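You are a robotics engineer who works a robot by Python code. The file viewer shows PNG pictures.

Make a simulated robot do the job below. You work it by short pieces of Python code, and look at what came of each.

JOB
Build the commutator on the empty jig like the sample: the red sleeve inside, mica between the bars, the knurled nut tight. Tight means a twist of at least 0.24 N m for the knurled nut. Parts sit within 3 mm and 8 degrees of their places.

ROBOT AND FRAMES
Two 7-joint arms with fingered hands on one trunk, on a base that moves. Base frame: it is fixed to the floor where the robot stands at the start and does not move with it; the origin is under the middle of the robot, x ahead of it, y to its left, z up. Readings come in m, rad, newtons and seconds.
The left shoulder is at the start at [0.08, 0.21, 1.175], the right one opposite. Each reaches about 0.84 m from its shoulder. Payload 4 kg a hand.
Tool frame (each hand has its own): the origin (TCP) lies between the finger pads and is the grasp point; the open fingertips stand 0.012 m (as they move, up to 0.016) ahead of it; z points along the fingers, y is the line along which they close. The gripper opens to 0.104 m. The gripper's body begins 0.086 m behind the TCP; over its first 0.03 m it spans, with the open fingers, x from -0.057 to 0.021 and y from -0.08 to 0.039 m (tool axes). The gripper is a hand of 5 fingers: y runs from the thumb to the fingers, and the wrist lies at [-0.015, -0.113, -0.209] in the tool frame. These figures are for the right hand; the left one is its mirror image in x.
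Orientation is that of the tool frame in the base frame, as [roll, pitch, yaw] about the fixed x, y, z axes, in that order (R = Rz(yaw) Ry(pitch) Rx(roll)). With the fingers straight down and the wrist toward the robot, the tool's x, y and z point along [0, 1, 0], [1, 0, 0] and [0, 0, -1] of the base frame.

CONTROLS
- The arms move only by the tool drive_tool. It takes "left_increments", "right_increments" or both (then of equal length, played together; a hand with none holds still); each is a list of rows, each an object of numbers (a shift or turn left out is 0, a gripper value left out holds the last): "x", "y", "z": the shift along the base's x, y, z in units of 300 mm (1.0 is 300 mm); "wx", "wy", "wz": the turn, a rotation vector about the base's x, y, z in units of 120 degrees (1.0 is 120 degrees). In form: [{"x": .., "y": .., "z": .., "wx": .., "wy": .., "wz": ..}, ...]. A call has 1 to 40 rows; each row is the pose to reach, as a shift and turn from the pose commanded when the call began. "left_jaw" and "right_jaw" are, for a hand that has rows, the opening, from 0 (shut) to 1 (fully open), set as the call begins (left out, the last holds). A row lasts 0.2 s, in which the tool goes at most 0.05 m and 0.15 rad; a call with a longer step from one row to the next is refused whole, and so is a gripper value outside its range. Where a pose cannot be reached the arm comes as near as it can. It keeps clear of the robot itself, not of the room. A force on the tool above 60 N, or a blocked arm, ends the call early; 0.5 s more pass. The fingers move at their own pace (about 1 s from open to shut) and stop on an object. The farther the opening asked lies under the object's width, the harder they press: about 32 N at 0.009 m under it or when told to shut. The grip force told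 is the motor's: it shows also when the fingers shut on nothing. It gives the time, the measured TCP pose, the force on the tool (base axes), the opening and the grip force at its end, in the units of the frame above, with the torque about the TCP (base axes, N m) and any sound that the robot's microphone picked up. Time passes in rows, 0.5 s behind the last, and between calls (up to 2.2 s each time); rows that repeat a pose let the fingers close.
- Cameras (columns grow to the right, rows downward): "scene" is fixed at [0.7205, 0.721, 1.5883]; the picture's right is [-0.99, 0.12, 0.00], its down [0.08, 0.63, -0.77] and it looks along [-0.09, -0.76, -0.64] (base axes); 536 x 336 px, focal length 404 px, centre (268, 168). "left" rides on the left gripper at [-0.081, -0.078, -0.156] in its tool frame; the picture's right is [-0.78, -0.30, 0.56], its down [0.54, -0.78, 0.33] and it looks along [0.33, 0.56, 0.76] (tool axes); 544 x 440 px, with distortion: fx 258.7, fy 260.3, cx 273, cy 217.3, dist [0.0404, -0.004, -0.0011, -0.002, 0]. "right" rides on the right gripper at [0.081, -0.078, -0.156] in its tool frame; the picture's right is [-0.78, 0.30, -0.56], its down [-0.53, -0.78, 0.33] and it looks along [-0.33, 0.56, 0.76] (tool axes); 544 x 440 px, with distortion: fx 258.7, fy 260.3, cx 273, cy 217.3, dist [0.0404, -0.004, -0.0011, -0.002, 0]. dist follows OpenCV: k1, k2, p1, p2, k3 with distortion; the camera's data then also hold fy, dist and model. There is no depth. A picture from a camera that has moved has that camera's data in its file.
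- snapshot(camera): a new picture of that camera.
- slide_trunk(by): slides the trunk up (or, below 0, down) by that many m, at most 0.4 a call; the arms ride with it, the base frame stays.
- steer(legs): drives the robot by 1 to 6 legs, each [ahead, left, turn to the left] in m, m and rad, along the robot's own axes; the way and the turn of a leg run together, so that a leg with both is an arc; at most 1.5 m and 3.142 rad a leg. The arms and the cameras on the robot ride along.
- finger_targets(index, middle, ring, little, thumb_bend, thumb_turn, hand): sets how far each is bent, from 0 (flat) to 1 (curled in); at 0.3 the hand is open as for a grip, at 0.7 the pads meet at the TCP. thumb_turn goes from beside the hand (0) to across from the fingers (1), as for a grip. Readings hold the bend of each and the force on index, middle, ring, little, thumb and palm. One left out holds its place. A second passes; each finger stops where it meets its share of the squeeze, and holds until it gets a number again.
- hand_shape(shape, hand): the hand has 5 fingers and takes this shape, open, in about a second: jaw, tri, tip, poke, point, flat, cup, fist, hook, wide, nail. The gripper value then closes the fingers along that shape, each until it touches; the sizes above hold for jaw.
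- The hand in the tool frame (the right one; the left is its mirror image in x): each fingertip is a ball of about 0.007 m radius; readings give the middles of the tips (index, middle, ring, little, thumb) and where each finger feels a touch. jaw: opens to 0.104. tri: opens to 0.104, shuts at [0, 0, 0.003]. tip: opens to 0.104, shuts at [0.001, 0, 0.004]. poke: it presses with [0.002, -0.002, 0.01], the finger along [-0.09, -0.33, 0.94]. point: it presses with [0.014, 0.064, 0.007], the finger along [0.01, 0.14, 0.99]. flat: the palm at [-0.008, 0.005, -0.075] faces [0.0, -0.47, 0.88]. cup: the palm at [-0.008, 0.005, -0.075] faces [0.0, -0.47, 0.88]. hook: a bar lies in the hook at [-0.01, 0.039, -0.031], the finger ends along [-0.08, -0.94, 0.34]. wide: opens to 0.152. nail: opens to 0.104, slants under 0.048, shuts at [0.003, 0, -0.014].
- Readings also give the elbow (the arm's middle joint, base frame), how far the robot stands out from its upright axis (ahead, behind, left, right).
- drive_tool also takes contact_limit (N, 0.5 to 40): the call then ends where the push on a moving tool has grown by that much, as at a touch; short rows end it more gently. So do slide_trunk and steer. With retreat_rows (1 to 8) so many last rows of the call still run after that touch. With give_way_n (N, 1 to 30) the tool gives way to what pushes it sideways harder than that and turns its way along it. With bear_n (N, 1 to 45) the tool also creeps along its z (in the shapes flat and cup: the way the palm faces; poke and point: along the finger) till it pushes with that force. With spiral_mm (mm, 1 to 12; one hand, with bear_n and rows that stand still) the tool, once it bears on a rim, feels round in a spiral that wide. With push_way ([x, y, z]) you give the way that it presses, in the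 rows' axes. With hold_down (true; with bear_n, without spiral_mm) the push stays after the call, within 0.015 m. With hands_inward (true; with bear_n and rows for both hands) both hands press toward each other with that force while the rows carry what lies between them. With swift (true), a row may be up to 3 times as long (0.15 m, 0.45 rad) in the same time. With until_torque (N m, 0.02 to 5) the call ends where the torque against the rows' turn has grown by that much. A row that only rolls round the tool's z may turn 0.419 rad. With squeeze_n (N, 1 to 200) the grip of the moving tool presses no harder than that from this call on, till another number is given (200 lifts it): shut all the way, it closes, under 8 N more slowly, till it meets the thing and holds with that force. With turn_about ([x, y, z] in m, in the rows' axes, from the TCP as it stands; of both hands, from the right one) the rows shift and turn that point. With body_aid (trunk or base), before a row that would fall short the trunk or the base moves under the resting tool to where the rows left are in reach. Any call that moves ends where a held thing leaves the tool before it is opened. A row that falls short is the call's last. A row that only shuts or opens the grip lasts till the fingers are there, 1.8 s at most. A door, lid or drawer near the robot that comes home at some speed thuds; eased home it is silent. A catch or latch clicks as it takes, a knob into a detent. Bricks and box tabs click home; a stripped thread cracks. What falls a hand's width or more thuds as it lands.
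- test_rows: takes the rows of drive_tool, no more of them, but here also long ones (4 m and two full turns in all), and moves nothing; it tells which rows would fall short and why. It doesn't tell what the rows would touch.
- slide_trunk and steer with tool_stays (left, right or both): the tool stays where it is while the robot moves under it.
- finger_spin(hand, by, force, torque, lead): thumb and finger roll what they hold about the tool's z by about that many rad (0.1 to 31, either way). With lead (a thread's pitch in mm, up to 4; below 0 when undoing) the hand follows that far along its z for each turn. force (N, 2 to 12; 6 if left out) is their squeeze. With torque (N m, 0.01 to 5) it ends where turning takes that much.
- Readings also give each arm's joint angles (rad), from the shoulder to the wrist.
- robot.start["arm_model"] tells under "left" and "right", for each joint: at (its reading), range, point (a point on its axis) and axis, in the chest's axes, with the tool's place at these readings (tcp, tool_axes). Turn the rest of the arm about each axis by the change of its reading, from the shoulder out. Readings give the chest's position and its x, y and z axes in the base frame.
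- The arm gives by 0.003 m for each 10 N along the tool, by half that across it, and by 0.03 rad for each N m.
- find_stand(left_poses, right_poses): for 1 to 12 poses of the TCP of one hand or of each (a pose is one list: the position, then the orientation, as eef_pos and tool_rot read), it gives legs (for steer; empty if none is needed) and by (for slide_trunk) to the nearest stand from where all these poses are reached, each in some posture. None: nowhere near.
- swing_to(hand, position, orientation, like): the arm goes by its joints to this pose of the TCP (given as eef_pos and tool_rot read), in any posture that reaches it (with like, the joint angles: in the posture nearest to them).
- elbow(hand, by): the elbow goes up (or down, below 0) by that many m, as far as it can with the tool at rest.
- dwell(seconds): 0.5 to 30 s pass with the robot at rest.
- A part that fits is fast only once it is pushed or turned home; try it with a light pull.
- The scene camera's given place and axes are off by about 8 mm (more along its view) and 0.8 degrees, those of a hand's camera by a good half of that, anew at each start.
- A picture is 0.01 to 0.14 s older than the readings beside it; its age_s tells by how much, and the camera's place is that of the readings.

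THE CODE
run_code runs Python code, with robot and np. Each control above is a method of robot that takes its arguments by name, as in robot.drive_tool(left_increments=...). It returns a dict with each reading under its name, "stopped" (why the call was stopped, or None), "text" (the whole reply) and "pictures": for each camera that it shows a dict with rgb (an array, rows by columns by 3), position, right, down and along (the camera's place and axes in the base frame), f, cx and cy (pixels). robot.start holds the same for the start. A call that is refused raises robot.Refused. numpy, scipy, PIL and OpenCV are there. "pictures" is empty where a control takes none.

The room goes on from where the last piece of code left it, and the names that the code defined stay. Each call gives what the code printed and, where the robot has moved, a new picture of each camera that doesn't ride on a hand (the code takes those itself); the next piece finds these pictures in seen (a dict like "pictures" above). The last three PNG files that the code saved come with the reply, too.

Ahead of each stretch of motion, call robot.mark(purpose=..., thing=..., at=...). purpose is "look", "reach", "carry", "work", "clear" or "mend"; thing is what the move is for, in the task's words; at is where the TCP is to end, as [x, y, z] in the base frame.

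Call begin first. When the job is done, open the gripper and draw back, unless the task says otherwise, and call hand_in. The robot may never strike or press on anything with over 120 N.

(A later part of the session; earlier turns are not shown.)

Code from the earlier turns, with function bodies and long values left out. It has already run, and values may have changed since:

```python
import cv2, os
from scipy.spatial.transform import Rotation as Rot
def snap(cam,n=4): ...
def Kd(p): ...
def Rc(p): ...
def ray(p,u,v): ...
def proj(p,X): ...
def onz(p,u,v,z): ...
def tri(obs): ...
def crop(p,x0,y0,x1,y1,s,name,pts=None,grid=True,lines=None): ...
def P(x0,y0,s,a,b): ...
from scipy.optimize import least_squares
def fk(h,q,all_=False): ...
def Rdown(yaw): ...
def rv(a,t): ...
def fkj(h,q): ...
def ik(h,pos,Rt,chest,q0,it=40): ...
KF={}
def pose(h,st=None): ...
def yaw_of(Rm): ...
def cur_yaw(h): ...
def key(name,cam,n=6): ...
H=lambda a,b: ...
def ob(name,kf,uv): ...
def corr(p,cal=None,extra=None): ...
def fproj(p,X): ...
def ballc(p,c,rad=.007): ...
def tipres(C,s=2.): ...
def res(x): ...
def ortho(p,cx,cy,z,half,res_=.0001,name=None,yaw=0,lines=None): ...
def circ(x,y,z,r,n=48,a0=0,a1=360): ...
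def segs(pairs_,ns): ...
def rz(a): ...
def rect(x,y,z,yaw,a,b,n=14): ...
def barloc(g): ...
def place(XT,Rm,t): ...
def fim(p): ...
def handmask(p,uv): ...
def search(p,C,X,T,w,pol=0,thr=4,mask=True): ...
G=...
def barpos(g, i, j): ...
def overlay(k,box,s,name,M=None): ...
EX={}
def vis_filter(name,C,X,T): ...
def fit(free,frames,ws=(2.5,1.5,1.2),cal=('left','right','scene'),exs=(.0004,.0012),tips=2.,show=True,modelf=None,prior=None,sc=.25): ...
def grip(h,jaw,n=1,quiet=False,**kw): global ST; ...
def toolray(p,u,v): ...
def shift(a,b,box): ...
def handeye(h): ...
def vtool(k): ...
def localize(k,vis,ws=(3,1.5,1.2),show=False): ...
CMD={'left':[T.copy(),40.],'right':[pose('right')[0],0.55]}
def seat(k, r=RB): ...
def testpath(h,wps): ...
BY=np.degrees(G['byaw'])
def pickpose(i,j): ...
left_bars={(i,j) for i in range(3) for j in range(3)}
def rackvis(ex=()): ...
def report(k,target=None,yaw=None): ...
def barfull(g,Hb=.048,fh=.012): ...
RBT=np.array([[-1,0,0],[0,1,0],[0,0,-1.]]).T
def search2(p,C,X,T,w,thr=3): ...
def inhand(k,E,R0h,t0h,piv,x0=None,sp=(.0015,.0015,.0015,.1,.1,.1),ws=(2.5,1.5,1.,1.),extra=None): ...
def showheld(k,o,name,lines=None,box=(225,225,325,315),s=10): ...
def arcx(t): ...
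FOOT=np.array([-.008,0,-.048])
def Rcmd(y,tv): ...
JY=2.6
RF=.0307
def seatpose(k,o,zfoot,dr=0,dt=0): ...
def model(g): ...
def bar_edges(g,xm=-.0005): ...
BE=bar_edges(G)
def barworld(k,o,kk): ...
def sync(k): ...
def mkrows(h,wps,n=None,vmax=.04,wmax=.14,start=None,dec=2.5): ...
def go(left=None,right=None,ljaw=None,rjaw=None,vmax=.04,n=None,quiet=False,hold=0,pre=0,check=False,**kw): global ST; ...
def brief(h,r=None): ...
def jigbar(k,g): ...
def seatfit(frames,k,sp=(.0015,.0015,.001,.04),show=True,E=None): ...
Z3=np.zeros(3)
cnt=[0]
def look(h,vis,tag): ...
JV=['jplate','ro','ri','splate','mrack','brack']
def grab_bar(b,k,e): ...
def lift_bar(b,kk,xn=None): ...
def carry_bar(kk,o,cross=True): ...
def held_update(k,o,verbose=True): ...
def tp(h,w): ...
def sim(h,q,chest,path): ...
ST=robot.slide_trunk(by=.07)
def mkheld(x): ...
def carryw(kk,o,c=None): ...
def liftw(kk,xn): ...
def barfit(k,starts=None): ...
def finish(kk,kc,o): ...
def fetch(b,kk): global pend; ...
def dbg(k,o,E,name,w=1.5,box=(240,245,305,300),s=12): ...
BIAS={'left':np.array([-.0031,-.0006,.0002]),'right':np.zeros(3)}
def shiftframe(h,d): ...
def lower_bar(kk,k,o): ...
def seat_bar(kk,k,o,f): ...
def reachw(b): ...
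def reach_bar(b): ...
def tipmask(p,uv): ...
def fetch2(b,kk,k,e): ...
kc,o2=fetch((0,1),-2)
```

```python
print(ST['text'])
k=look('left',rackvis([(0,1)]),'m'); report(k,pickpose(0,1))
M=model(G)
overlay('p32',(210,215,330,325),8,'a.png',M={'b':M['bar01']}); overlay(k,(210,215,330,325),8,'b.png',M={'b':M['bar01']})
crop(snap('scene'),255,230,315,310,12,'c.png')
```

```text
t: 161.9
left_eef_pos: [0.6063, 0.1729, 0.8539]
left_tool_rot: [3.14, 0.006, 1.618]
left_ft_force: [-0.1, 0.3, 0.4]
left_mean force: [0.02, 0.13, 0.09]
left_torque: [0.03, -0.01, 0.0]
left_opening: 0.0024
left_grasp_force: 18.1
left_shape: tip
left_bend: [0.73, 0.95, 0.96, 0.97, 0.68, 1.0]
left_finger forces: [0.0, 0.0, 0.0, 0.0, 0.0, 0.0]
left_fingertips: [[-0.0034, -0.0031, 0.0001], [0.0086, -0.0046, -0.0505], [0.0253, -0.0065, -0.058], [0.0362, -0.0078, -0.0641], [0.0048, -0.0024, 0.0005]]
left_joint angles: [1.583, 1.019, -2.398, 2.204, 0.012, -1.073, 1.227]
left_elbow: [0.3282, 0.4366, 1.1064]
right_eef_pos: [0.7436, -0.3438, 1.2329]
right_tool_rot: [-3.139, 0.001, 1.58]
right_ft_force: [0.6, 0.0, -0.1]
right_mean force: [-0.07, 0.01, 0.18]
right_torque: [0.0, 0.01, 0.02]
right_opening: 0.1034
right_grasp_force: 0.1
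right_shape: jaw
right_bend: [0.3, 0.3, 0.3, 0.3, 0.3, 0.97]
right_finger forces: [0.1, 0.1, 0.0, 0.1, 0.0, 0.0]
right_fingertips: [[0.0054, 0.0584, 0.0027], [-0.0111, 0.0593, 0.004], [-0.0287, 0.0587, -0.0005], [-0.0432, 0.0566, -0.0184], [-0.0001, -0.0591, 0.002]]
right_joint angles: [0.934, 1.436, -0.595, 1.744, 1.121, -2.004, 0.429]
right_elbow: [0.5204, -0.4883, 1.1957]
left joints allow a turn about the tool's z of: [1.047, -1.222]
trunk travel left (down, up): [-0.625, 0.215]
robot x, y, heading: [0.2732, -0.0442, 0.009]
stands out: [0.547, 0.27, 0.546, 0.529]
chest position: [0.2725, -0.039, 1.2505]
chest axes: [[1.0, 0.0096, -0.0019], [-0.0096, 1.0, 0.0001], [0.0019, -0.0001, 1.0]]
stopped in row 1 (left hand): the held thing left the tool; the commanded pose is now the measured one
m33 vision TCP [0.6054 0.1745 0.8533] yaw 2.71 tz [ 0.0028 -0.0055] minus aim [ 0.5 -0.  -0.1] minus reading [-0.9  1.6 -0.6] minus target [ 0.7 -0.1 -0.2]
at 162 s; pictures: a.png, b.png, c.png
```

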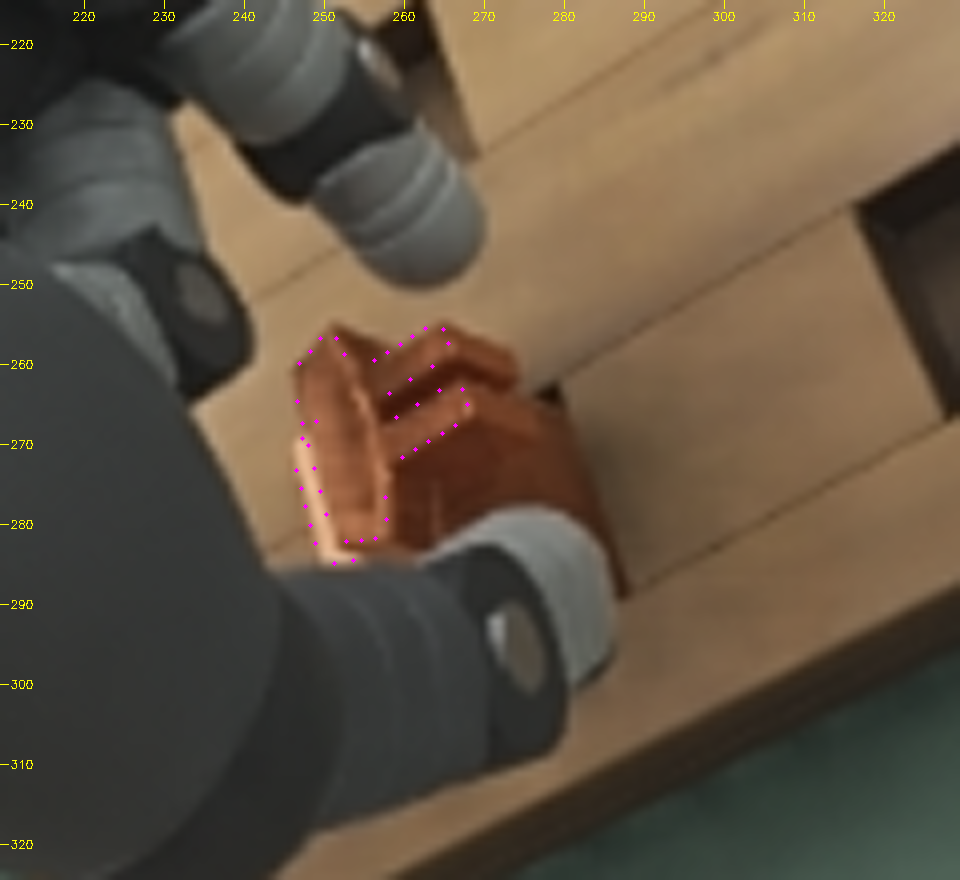

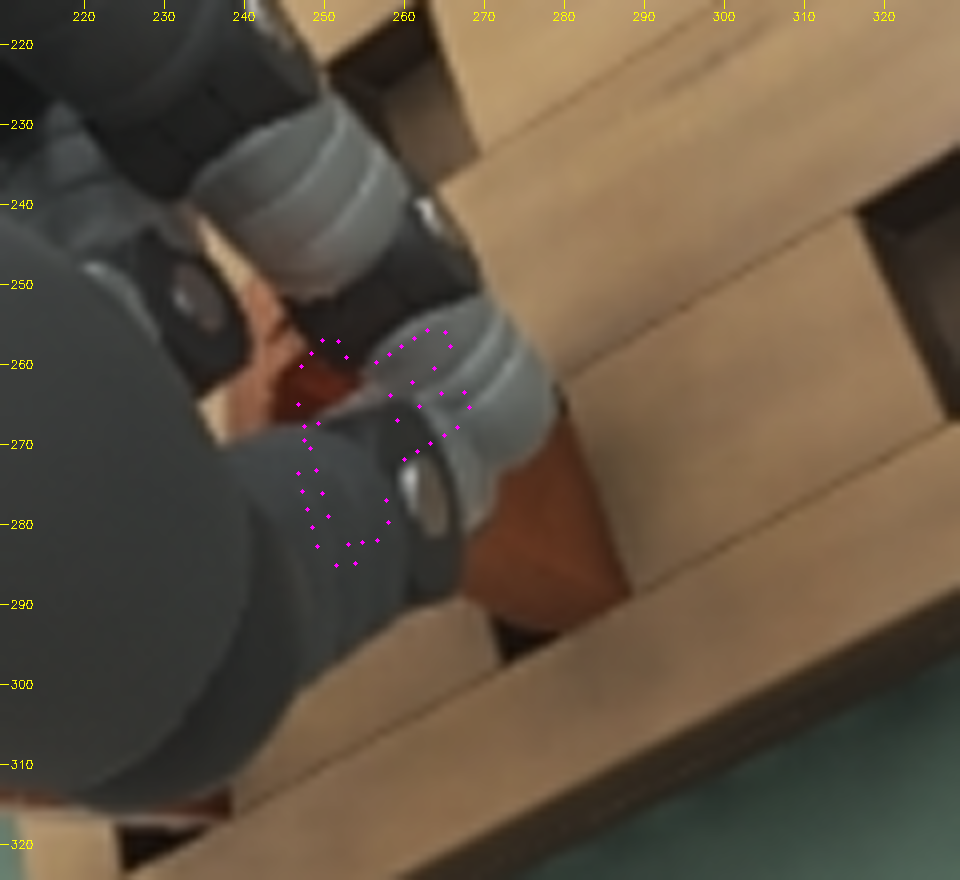

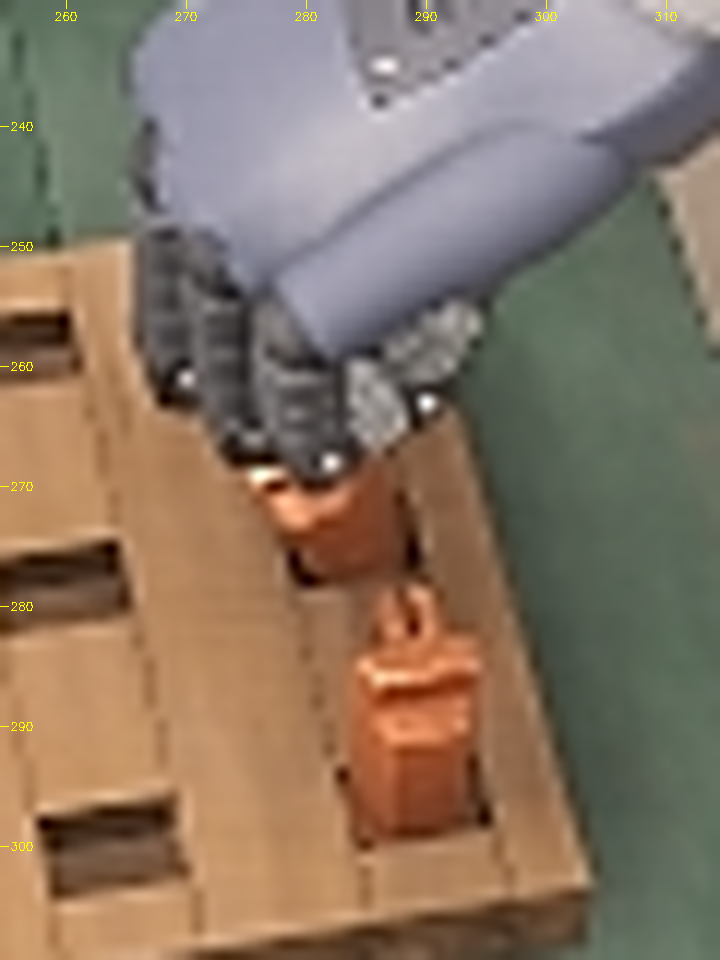

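```python
robot.mark(purpose='mend',thing='bar',at=pickpose(0,1).round(4).tolist())
CMD['left'][0]=vtool(k)[0].copy()
grip('left',.3); print(ST['left_fingertips'])
k=look('left',rackvis([(0,1)]),'m'); report(k,pickpose(0,1))
overlay(k,(210,215,330,325),8,'b.png',M={'b':M['bar01']})
crop(snap('scene'),255,230,315,310,12,'c.png')
```

```text
l t 163.2 p [0.6062 0.173  0.8539] yaw 2.7 F [-0.31, -0.2, 0.14] op 0.031 ff [0.0, 0.0, 0.1, 0.0, 0.0, 0.0] q [ 1.6  1.  -2.4  2.2  0.  -1.1  1.2] stop 
[[-0.0005, 0.0226, 0.0036], [0.0092, -0.0039, -0.0466], [0.0256, -0.007, -0.0555], [0.036, -0.0086, -0.0608], [-0.0003, -0.0234, 0.0028]]
m34 vision TCP [0.6053 0.1746 0.8533] yaw 2.72 tz [ 0.0029 -0.0052] minus aim [-0.1  0.1  0. ] minus reading [-0.9  1.6 -0.6] minus target [ 0.6 -0.  -0.2]
at 163 s; pictures: scene, b.png, c.png
```

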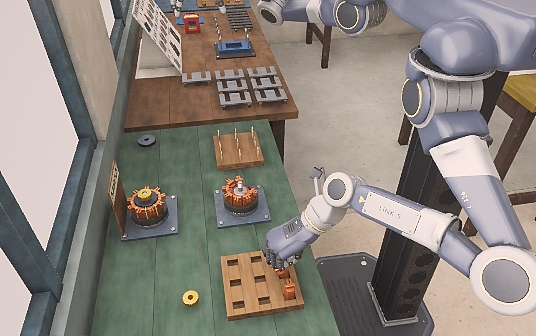

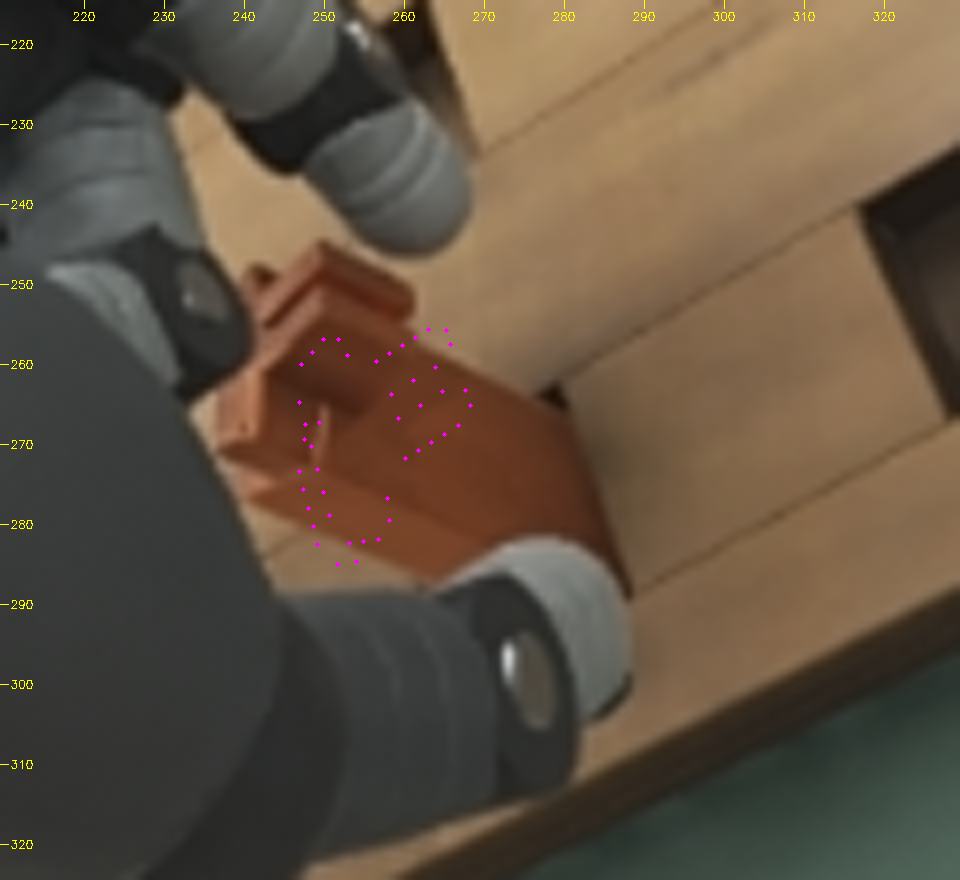

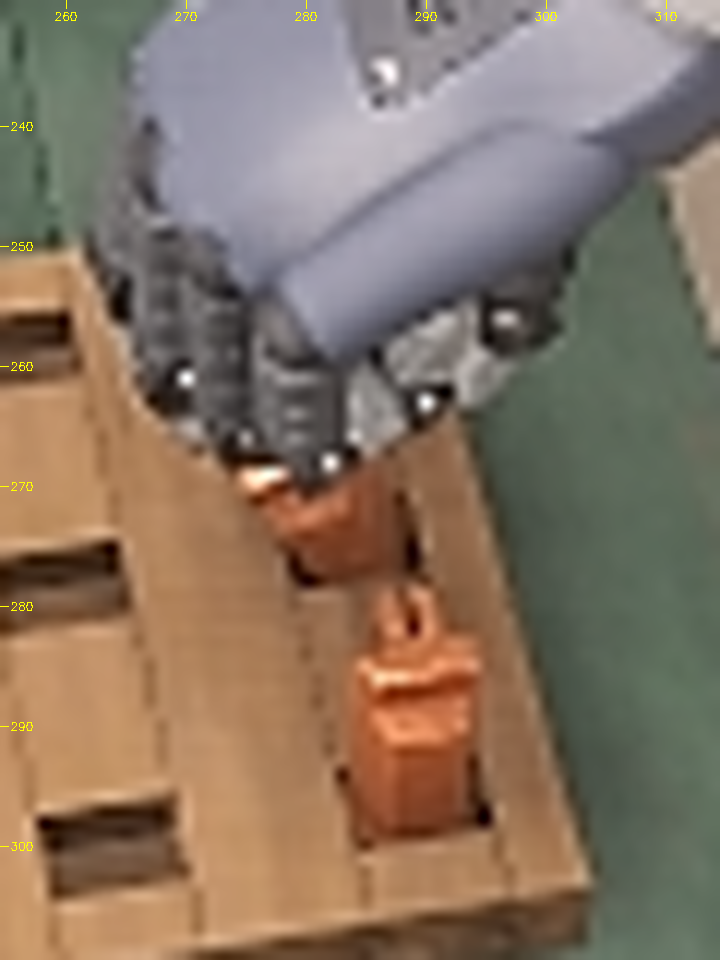

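```python
km=k; p=dict(KF[km]); p['rgb']=np.clip((p['rgb'].astype(float)-20)*1.9,0,255).astype(np.uint8)
crop(p,228,236,296,298,16,'a.png')
```

```text
at 163 s; pictures: a.png
```

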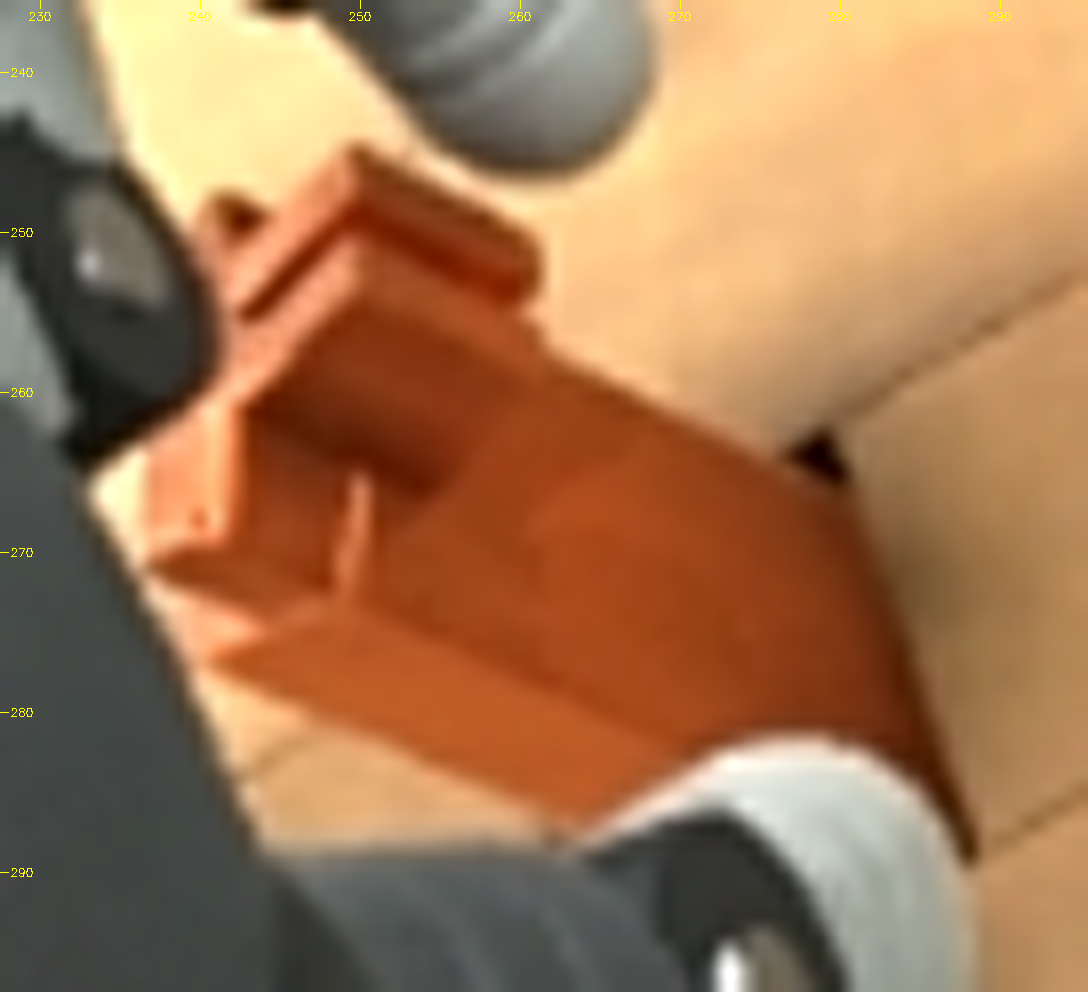

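```python
Z=lambda a,b:np.array(P(228,236,16,a,b)); l,w_,fh=G['fl'],G['fw'],.012; tn=np.tan(np.radians(20)); xb,wb=G['xb'],G['wb']
ws=wb-(xb-G['xs'])*tn; wn=wb-(xb-G['xi'])*tn
cor=[((l,w_,0),Z(355,145)),((l,-w_,0),Z(362,305)),((l,w_,-fh),Z(538,240)),((-.001,-w_,0),Z(245,405)),((-.001,-w_,-fh),Z(440,495)),((xb,wb,0),Z(232,190)),((xb,-wb,0),Z(232,548)),((G['xs'],-ws,0),Z(145,570)),((G['xi'],-wn,-.008),Z(200,665))]
lin=[((xb,-wb),Z(700,745)),((xb,wb),Z(790,455)),((G['xi'],-wn),Z(570,835))]
C=corr(KF[km],extra=EX[km]); Rb=rz(G['byaw']-np.pi/2); F0=barpos(G,-1,0)+Rb@FOOT
def tfm(x):
    Rh=Rb@cv2.Rodrigues(x[3:].copy())[0]; return Rh,F0+x[:3]-Rh@FOOT
def fn(x):
    Rh,th=tfm(x); e=[(fproj(C,Rh@np.array(X)+th)[0]-uv)/.6 for X,uv in cor]
    for (a,b),uv in lin:
        q=fproj(C,np.array([[a,b,-.01],[a,b,-.035]])@Rh.T+th); d=(q[1]-q[0])/np.linalg.norm(q[1]-q[0]); v=uv-q[0]; e.append([(d[0]*v[1]-d[1]*v[0])/.5])
    return np.r_[np.concatenate(e),(x[:3]-[0,0,.002])/[.002,.002,.0015]]
r=least_squares(fn,np.r_[0,0,.002,-.2,-.2,0],x_scale=[.001]*3+[.03]*3); Rh,th=tfm(r.x)
print(r.x[:3]*1000,np.degrees(r.x[3:]),np.round(fn(r.x),1),np.sqrt(np.diag(np.linalg.inv(r.jac.T@r.jac)))*np.r_[[1000]*3,[57]*3])
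print('pinch point',Rh@[.0064,0,-.006]+th,'TCP now',vtool(km)[0])
crop(p,228,236,296,298,16,'a.png',lines=[fproj(C,L@Rh.T+th) for L in barfull(G)])
```

```text
[-0.2668 -0.7815  0.6761] [-18.4979 -12.826    1.2977] [ 0.9 -0.7  0.6 -1.5  1.9 -0.8 -0.8  1.3 -0.4  1.2 -1.8  0.3 -2.1 -0.1  1.   0.3  0.5  0.  -1.1 -1.1  2.4 -0.1 -0.4 -0.9] [0.7949 0.9197 1.0786 1.0682 1.0126 1.0095]
pinch point [0.618  0.183  0.8511] TCP now [0.6053 0.1746 0.8533]
at 163 s; pictures: a.png
```

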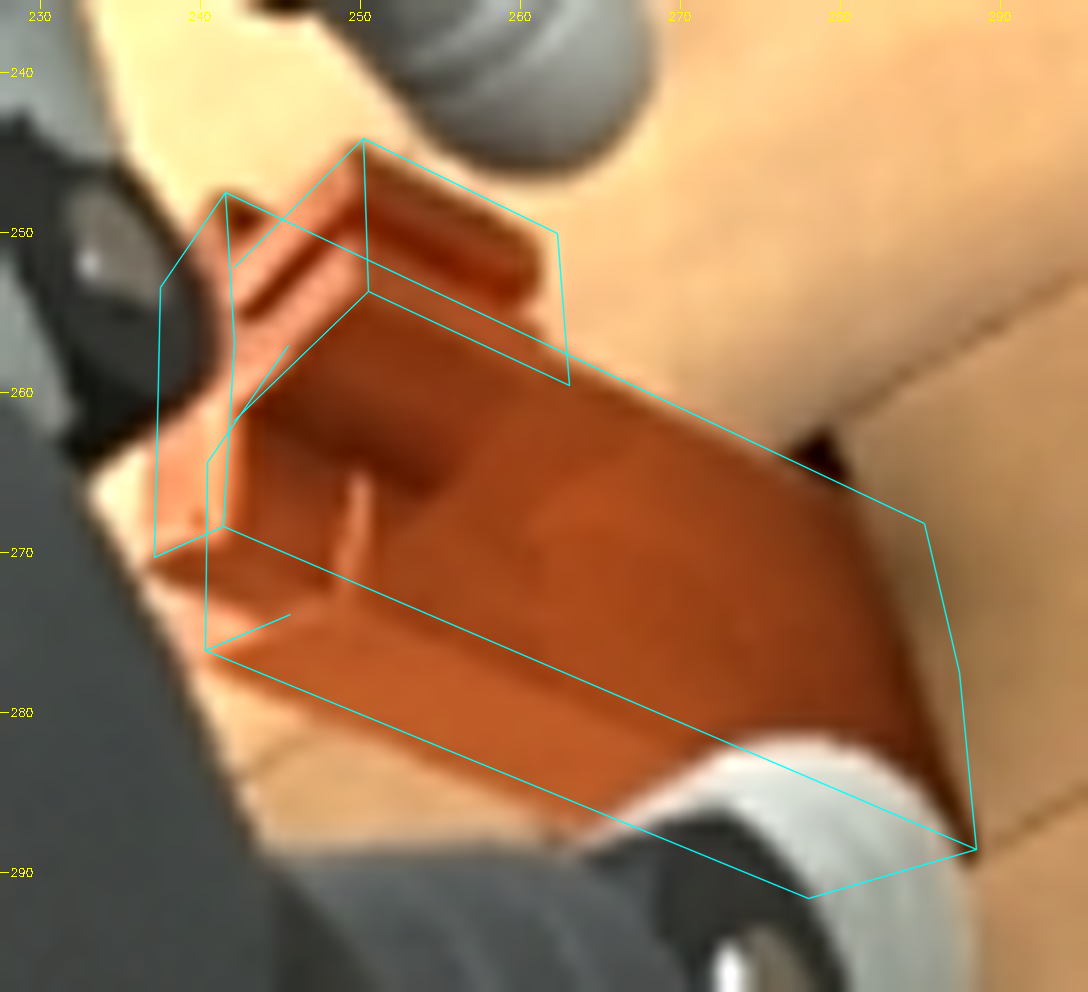

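```python
def fn(x):
    Rh,th=tfm(x); e=[(fproj(C,Rh@np.array(X)+th)[0]-uv)/.6 for X,uv in cor]
    for (a,b),uv in lin:
        q=fproj(C,np.array([[a,b,-.01],[a,b,-.035]])@Rh.T+th); d=(q[1]-q[0])/np.linalg.norm(q[1]-q[0]); v=uv-q[0]; e.append([(d[0]*v[1]-d[1]*v[0])/.5])
    return np.r_[np.concatenate(e),(x[:3]-[0,0,.0045])/[.0012,.0012,.001]]
r=least_squares(fn,r.x,x_scale=[.001]*3+[.03]*3); Rh,th=tfm(r.x)
print(r.x[:3]*1000,np.degrees(r.x[3:]),np.round(fn(r.x),1))
Rtool=Rh@RBT.T; Tt=th-Rtool@np.array([.0050,0,-.0035]); tv=Rot.from_matrix(Rdown(BY).T@Rtool).as_rotvec(); print(Tt,np.degrees(tv))
robot.mark(purpose='mend',thing='bar',at=Tt.round(4).tolist())
c=CMD['left']
go(left=[(c[0]*.5+Tt*.5+[.001,-.002,.003],BY,tv*.5),(Tt,BY,tv)],vmax=.006,check=True)
k=look('left',rackvis([(0,1)]),'m'); T,Rt=report(k,Tt)
C=corr(KF[k],extra=EX[k]); crop(KF[k],215,220,325,320,9,'a.png',lines=[fproj(C,L@Rh.T+th) for L in barfull(G)])
```

```text
[-0.7516 -1.4603  2.5714] [-17.5634 -11.9421   1.3122] [ 1.  -1.1  1.1 -1.5  2.1 -1.1 -0.9  1.4 -0.4  1.2 -2.4 -0.2 -2.   0.2  0.7  0.6 -0.   0.2 -1.3 -1.   2.1 -0.6 -1.2 -1.9]
[0.6174 0.1836 0.8552] [ 17.5634 -11.9421  -1.3122]
l t 164.8 p [0.6177 0.1841 0.8559] yaw 2.2 F [-0.7, 0.5, -0.3] op 0.031 ff [0.0, 0.1, 0.0, 0.0, 0.1, 0.1] q [ 1.4  1.2 -2.1  2.   0.8 -0.9  1. ] stop 
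   reading - aim (mm) [0.3 0.5 0.7]
m35 vision TCP [0.6182 0.1843 0.8559] yaw 2.10 tz [-0.2796 -0.2245] minus aim [0.8 0.7 0.8] minus reading [0.5 0.2 0. ] minus target [0.8 0.7 0.8]
at 165 s; pictures: scene, a.png
```

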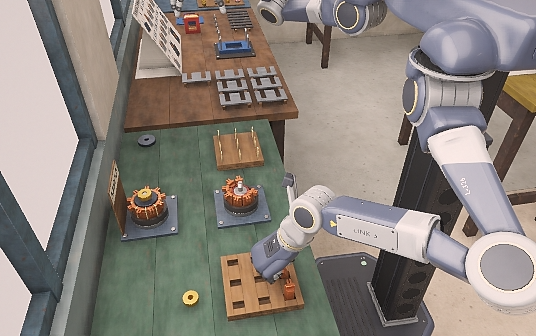

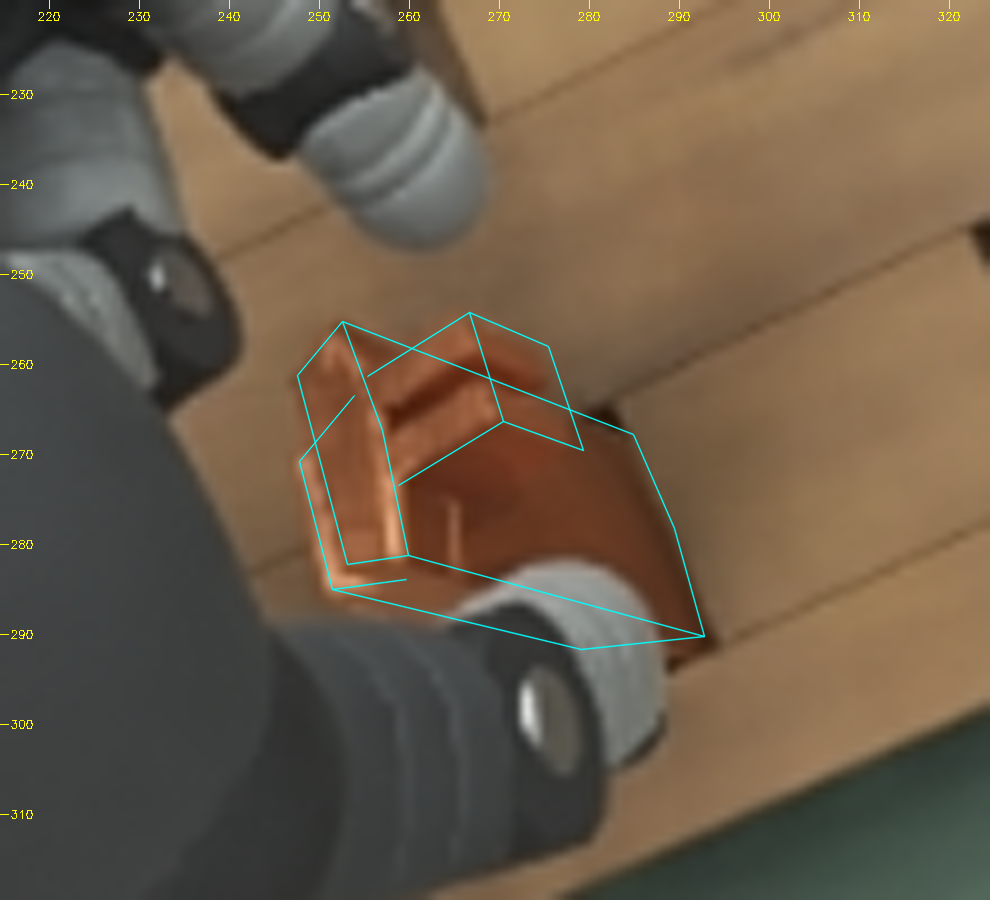

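```python
grip('left',0,squeeze_n=13); print(ST['left_fingertips'])
assert .003<ST['left_opening']<.011 and ST['left_finger forces'][0]>4
left_bars.discard((0,1))
c=CMD['left']; up=-Rcmd(c[1],c[2])[:,2]; s,y=seat(-2)
XN=np.r_[0,.0005,-.0018,np.radians([2,-8.5,1.5])]
robot.mark(purpose='carry',thing='bar',at=(s+[0,0,.867]).round(4).tolist())
go(left=[(c[0]+up*.014,c[1],c[2],.007),(np.array([.628,.145,.925]),BY-12,-XN[3:])],vmax=.03,check=True)
cnt[0]+=1; kh='h%d'%cnt[0]; key(kh,'left'); o=barfit(kh,[XN]); showheld(kh,o,'a.png',s=8); print(ST['left_fingertips'])
```

```text
l t 166.5 p [0.6173 0.1842 0.8554] yaw 2.2 F [0.13, 0.06, 0.27] op 0.0046 ff [7.1, 0.0, 0.0, 0.0, 7.1, 0.0] q [ 1.4  1.2 -2.1  2.   0.8 -0.9  1. ] stop 
   > left_touch: [[-0.0012, 0.0025, 0.0049], -, -, -, [0.0002, -0.007, 0.0031]]
[[-0.0014, 0.0079, 0.0039], [0.0082, -0.0037, -0.0521], [0.0243, -0.0063, -0.0596], [0.0351, -0.008, -0.0652], [0.0004, -0.0114, 0.0029]]
l t 169.0 p [0.6285 0.1454 0.9266] yaw -7.9 F [-0.3, -0.3, -1.6] op 0.0048 ff [12.1, 0.1, 0.1, 0.0, 12.3, 0.1] q [ 1.2  1.2 -2.1  2.3  0.2 -1.4  1.2] stop 
   > left_touch: [[-0.0012, 0.0018, 0.0036], -, -, -, [0.0, -0.0074, 0.003]]
   reading - aim (mm) [0.5 0.4 1.6]
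score 0.67 shift mm [ 0.4  -1.71 -0.58] turn deg [  2.  -10.5   3.8] foot [ 5.8 -2.5 46.3]
[[-0.0007, 0.0066, 0.0046], [0.0082, -0.0017, -0.0595], [0.0246, -0.0051, -0.0648], [0.0369, -0.0068, -0.0705], [0.0004, -0.0114, 0.0029]]
at 169 s; pictures: scene, a.png
```

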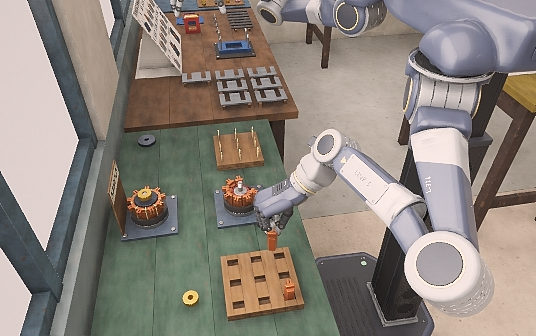

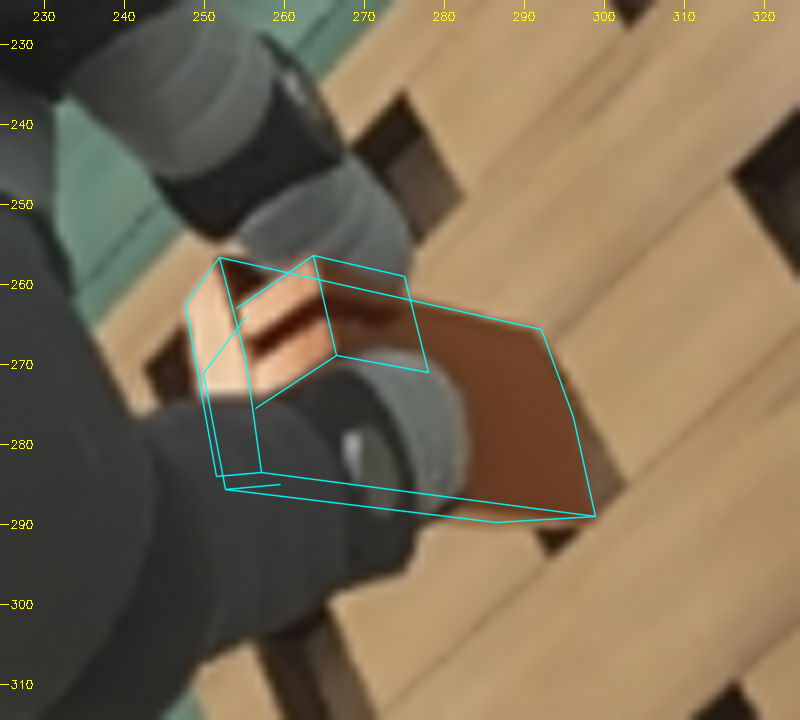

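```python
x=o['x'].copy(); x[5]*=.5; x[4]-=.02
kc,o2=carry_bar(-2,mkheld(x)); showheld(kc,o2,'b.png',box=(190,170,370,370),s=5); dbg(kc,o2,BE,'c.png')
for kk in (-3,-4): seatfit([kc],kk)
```

```text
l t 172.4 p [ 0.6314 -0.0709  0.8932] yaw -75.4 F [-0.2, -1.0, -1.5] op 0.0048 ff [11.9, 0.0, 0.0, 0.1, 12.0, 0.0] q [ 0.5  1.3 -2.   1.9  0.6 -0.7  0.5] stop 
   > left_touch: [[-0.0013, 0.0028, 0.0037], -, -, -, [-0.0009, -0.0078, 0.0026]]
c37 vision TCP [ 0.6303 -0.0715  0.8922] yaw -75.44 tz [0.1958 0.0138] minus aim [-0.8  0.2  0.7] minus reading [-1.1 -0.6 -1. ] 
score 0.67 turn [  1.9 -11.9   0.7] foot [ 4.8 -3.  46.8] tips [ -2.2   7.1   4.6   0.4 -11.4   2.9]
foot: dr 7.1 dt -0.6 z 847.2 | lean about r,t,z [ 0.1 -0.7  1.4]
seat -3 top: dr -0.8 dt 0.3 dz 0.3 turn 0.3 n 28
seat -4 top: dr -0.0 dt -0.2 dz -0.2 turn -0.9 n 26
at 172 s; pictures: scene, b.png, c.png
```

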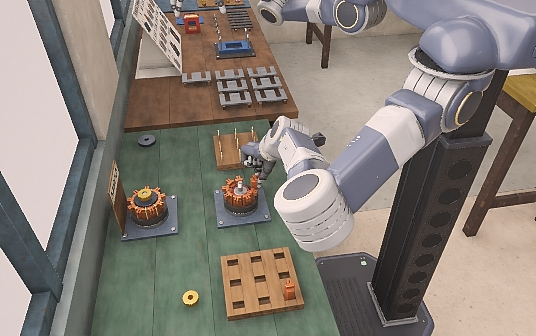

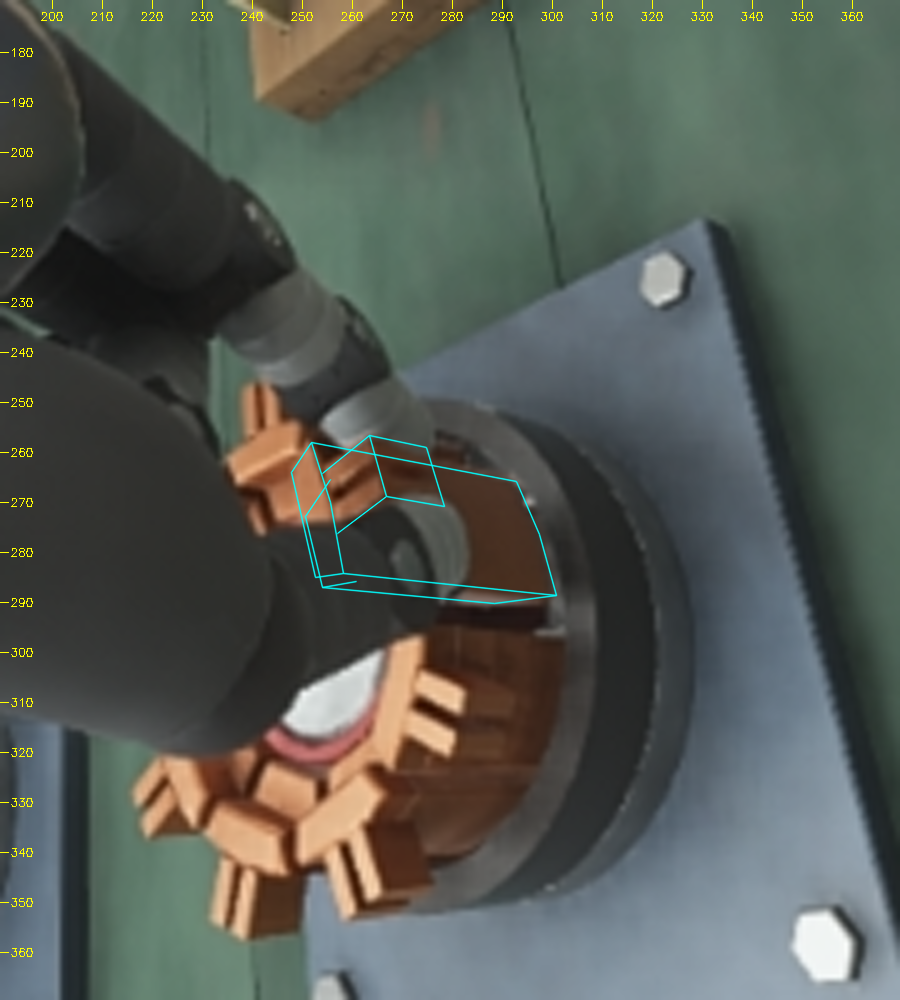

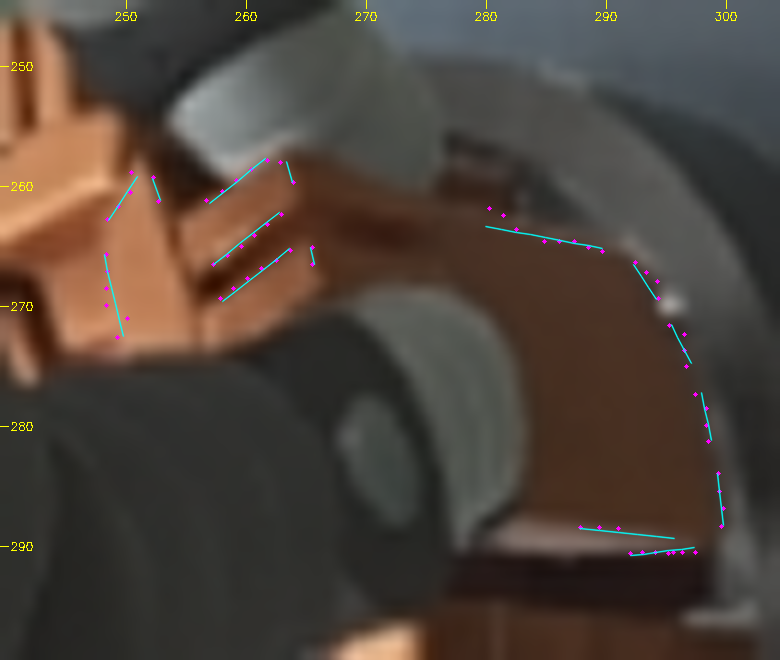

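```python
ke=finish(-2,kc,o2)
XC=.0047
def grab_bar(b,k,e):
    if np.abs(e).max()>.004: raise RuntimeError('far off')
    if abs(e[0])>.0012 or abs(e[1])>.0007 or abs(e[2])>.0015:
        go(left=[(CMD['left'][0]-e*.8,BY)],ljaw=0,hold=7,squeeze_n=13)
    else: grip('left',0,squeeze_n=13)
    if not(.003<ST['left_opening']<.011 and ST['left_finger forces'][0]>4): raise RuntimeError('no hold')
    left_bars.discard(b)
kc,o2=fetch((0,2),-1)
for kk in (-2,-3): seatfit([kc],kk)
```

```text
l t 173.9 p [ 0.6349 -0.0704  0.883 ] yaw -76.8 F [1.3, -0.1, -1.5] op 0.0046 ff [11.8, 0.1, 0.1, 0.1, 11.8, 0.1] q [ 0.5  1.3 -2.   1.9  0.6 -0.7  0.4] stop stopped in row 5 (left hand): the force on the tool changed by as much as was asked; the c
   > left_touch: [[-0.0021, 0.0026, 0.004], -, -, -, [-0.001, -0.0077, 0.0029]]
   reading - aim (mm) [-1.6  0.1  7.6]
d38 vision TCP [ 0.6357 -0.0705  0.8845] yaw -76.81 tz [0.2    0.0102] minus aim [-0.8  0.   9.1] minus reading [ 0.8 -0.1  1.5] 
foot: dr 1.4 dt -0.1 z 839.5 | lean about r,t,z [ 0.1 -0.5  0.1]
Traceback (most recent call last):
  File "code71", line 2, in <module>
    ke=finish(-2,kc,o2)
  File "code59", line 5, in finish
    showheld(kd,o,'a.png',box=(210,200,350,340),s=7); raise RuntimeError('look')
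                                                      ^^^^^^^^^^^^^^^^^^^^^^^^^^
RuntimeError: look
at 174 s; pictures: scene, a.png
```

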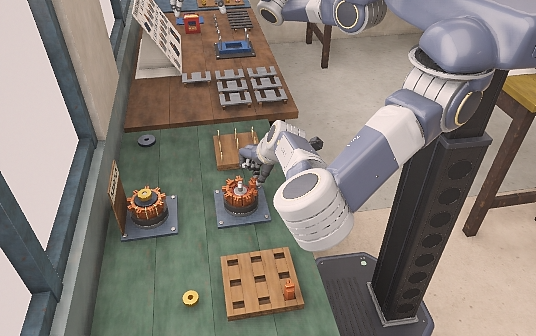

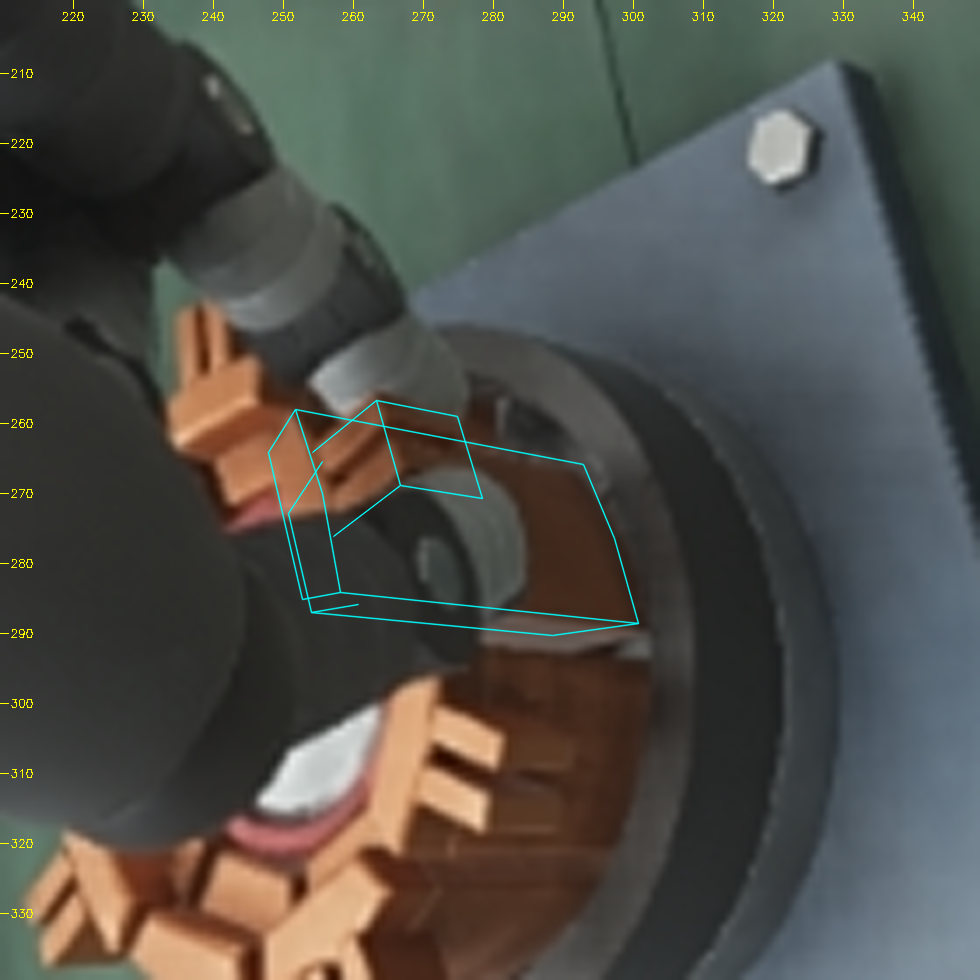

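```python
o3=barfit('d38',[o2['x']]); barworld('d38',o3,-2); dbg('d38',o3,BE,'a.png',s=15)
o5=held_update('d38',o2); barworld('d38',o5,-2)
```

```text
score 0.70 shift mm [-0.14 -1.01 -0.13] turn deg [  3.4 -11.6  -5.6] foot [ 4.2 -4.6 46.8]
foot: dr 2.0 dt -1.6 z 839.4 | lean about r,t,z [-0.8 -0.4  6.4]
score 0.68 turn [  3.3 -11.6  -5.5] foot [ 4.3 -4.5 46.8] tips [ -0.4   6.3   4.7  -2.  -11.8   1.9]
foot: dr 1.9 dt -1.6 z 839.3 | lean about r,t,z [-0.7 -0.4  6.4]
at 174 s; pictures: a.png
```

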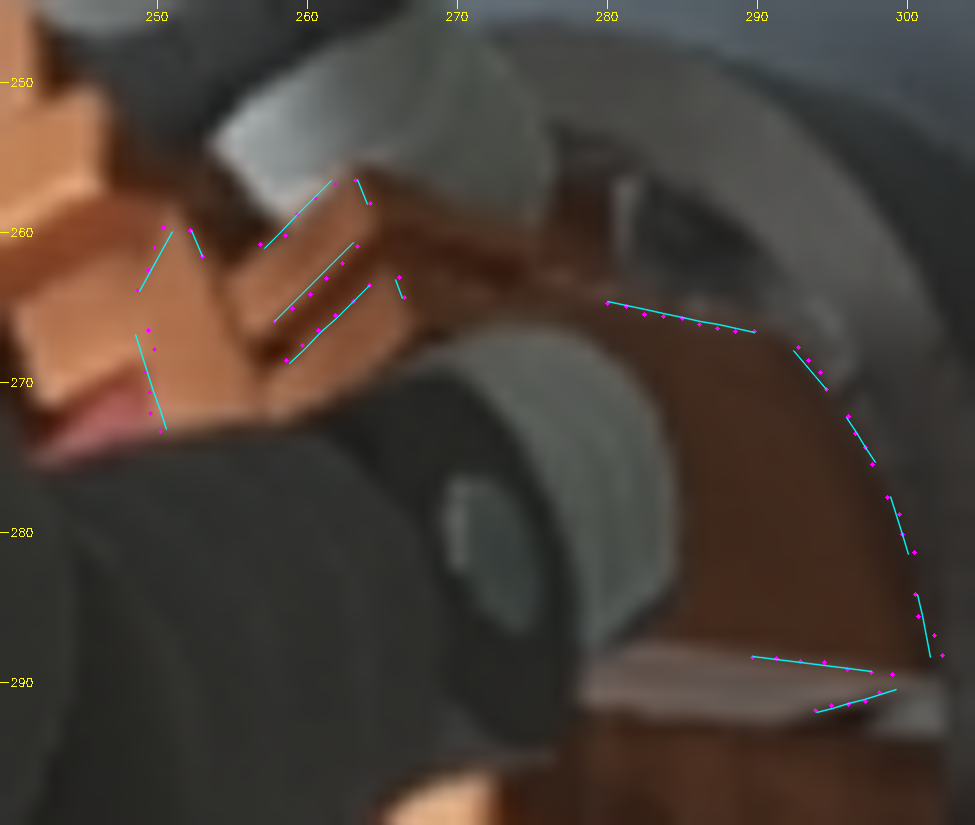

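```python
robot.mark(purpose='mend',thing='bar',at=(seat(-2)[0]+[0,0,.867]).round(4).tolist())
CMD['left'][0]=vtool('d38')[0].copy(); c=CMD['left']
hv=seatpose(-2,o3,.8415,dr=.0005)
go(left=[(c[0]+[0,0,.002],c[1],c[2]),hv],vmax=.003,quiet=True)
k=look('left',JV,'d'); report(k); o4=held_update(k,o3); barworld(k,o4,-2); dbg(k,o4,BE,'a.png',s=15)
```

```text
d39 vision TCP [ 0.637  -0.0693  0.8863] yaw -83.29 tz [ 0.2029 -0.0291] minus aim [ 0.5  0.5 -0.3] minus reading [-0.8  1.2  0.5] 
score 0.66 turn [  3.7 -13.7  -5.3] foot [ 2.6 -5.  46.6] tips [ -0.4   6.3   4.7  -2.  -11.8   1.9]
foot: dr 1.8 dt -0.9 z 841.0 | lean about r,t,z [-0.2 -2.4 -0.4]
at 175 s; pictures: scene, a.png
```

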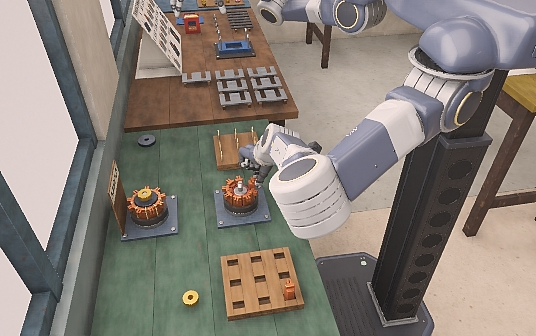

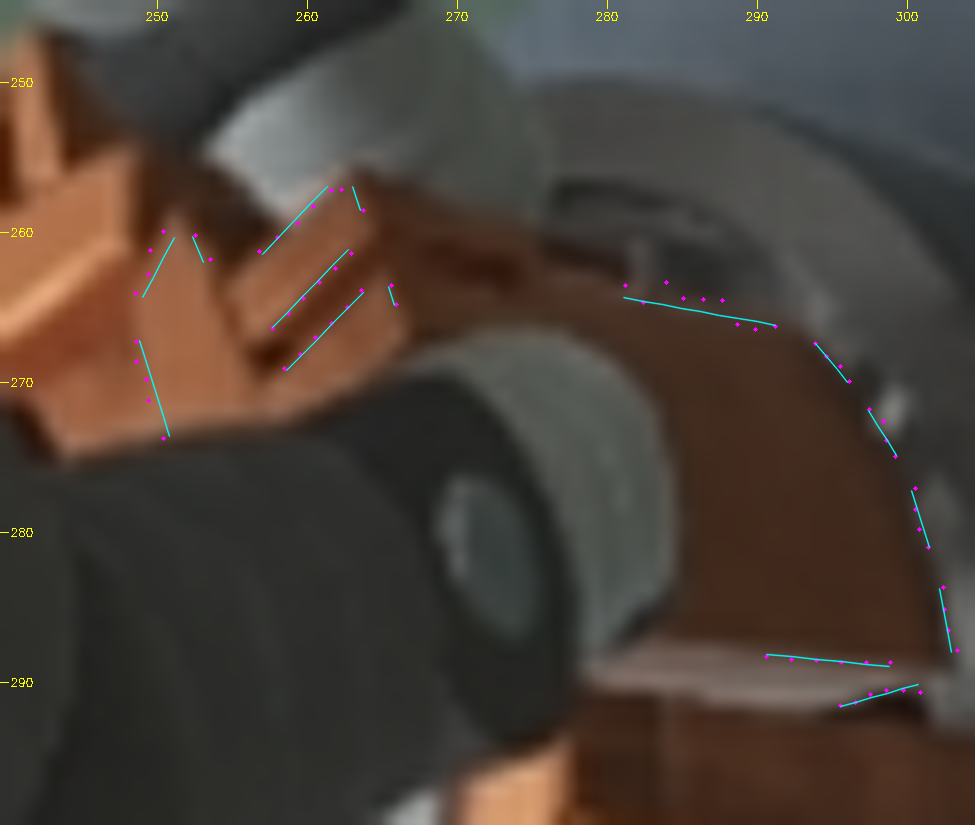

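```python
robot.mark(purpose='carry',thing='bar',at=(seat(-2)[0]+[0,0,.867]).round(4).tolist())
shiftframe('left',(vtool(k)[0]-CMD['left'][0])*.8)
go(left=[seatpose(-2,o4,.8405,dr=0.),seatpose(-2,o4,.8305,dr=-.0002)],vmax=.004,contact_limit=3,quiet=True)
kd=look('left',JV,'d'); report(kd); f,w=barworld(kd,o4,-2)
showheld(kd,o4,'a.png',box=(210,200,350,340),s=7)
assert f[2]<.834
ke,f=seat_bar(-2,kd,o4,f); showheld(ke,o4,'c.png',box=(210,200,350,340),s=7)
```

```text
d40 vision TCP [ 0.6372 -0.0701  0.8759] yaw -82.84 tz [ 0.2359 -0.0226] minus aim [-0.2 -0.   0.5] minus reading [-0.6  0.3  0.9] 
foot: dr 0.4 dt -0.1 z 830.9 | lean about r,t,z [-0.  -0.5  0.2]
l t 177.4 p [ 0.6389 -0.0708  0.8725] yaw -82.9 F [0.7, 0.3, -0.9] op 0.0047 ff [12.1, 0.0, 0.0, 0.0, 12.0, 0.0] q [ 0.5  1.3 -2.1  1.9  0.6 -0.5  0.3] stop stopped in row 4 (left hand): the force on the tool changed by as much as was asked; the c
   > left_touch: [[-0.001, 0.0028, 0.0035], -, -, -, [0.0002, -0.007, 0.0026]]
   reading - aim (mm) [ 1.5 -0.7  8.1]
foot: dr 0.1 dt 0.0 z 827.5 | lean about r,t,z [-0.1 -0.5  0.2]
at 177 s; pictures: scene, a.png, c.png
```

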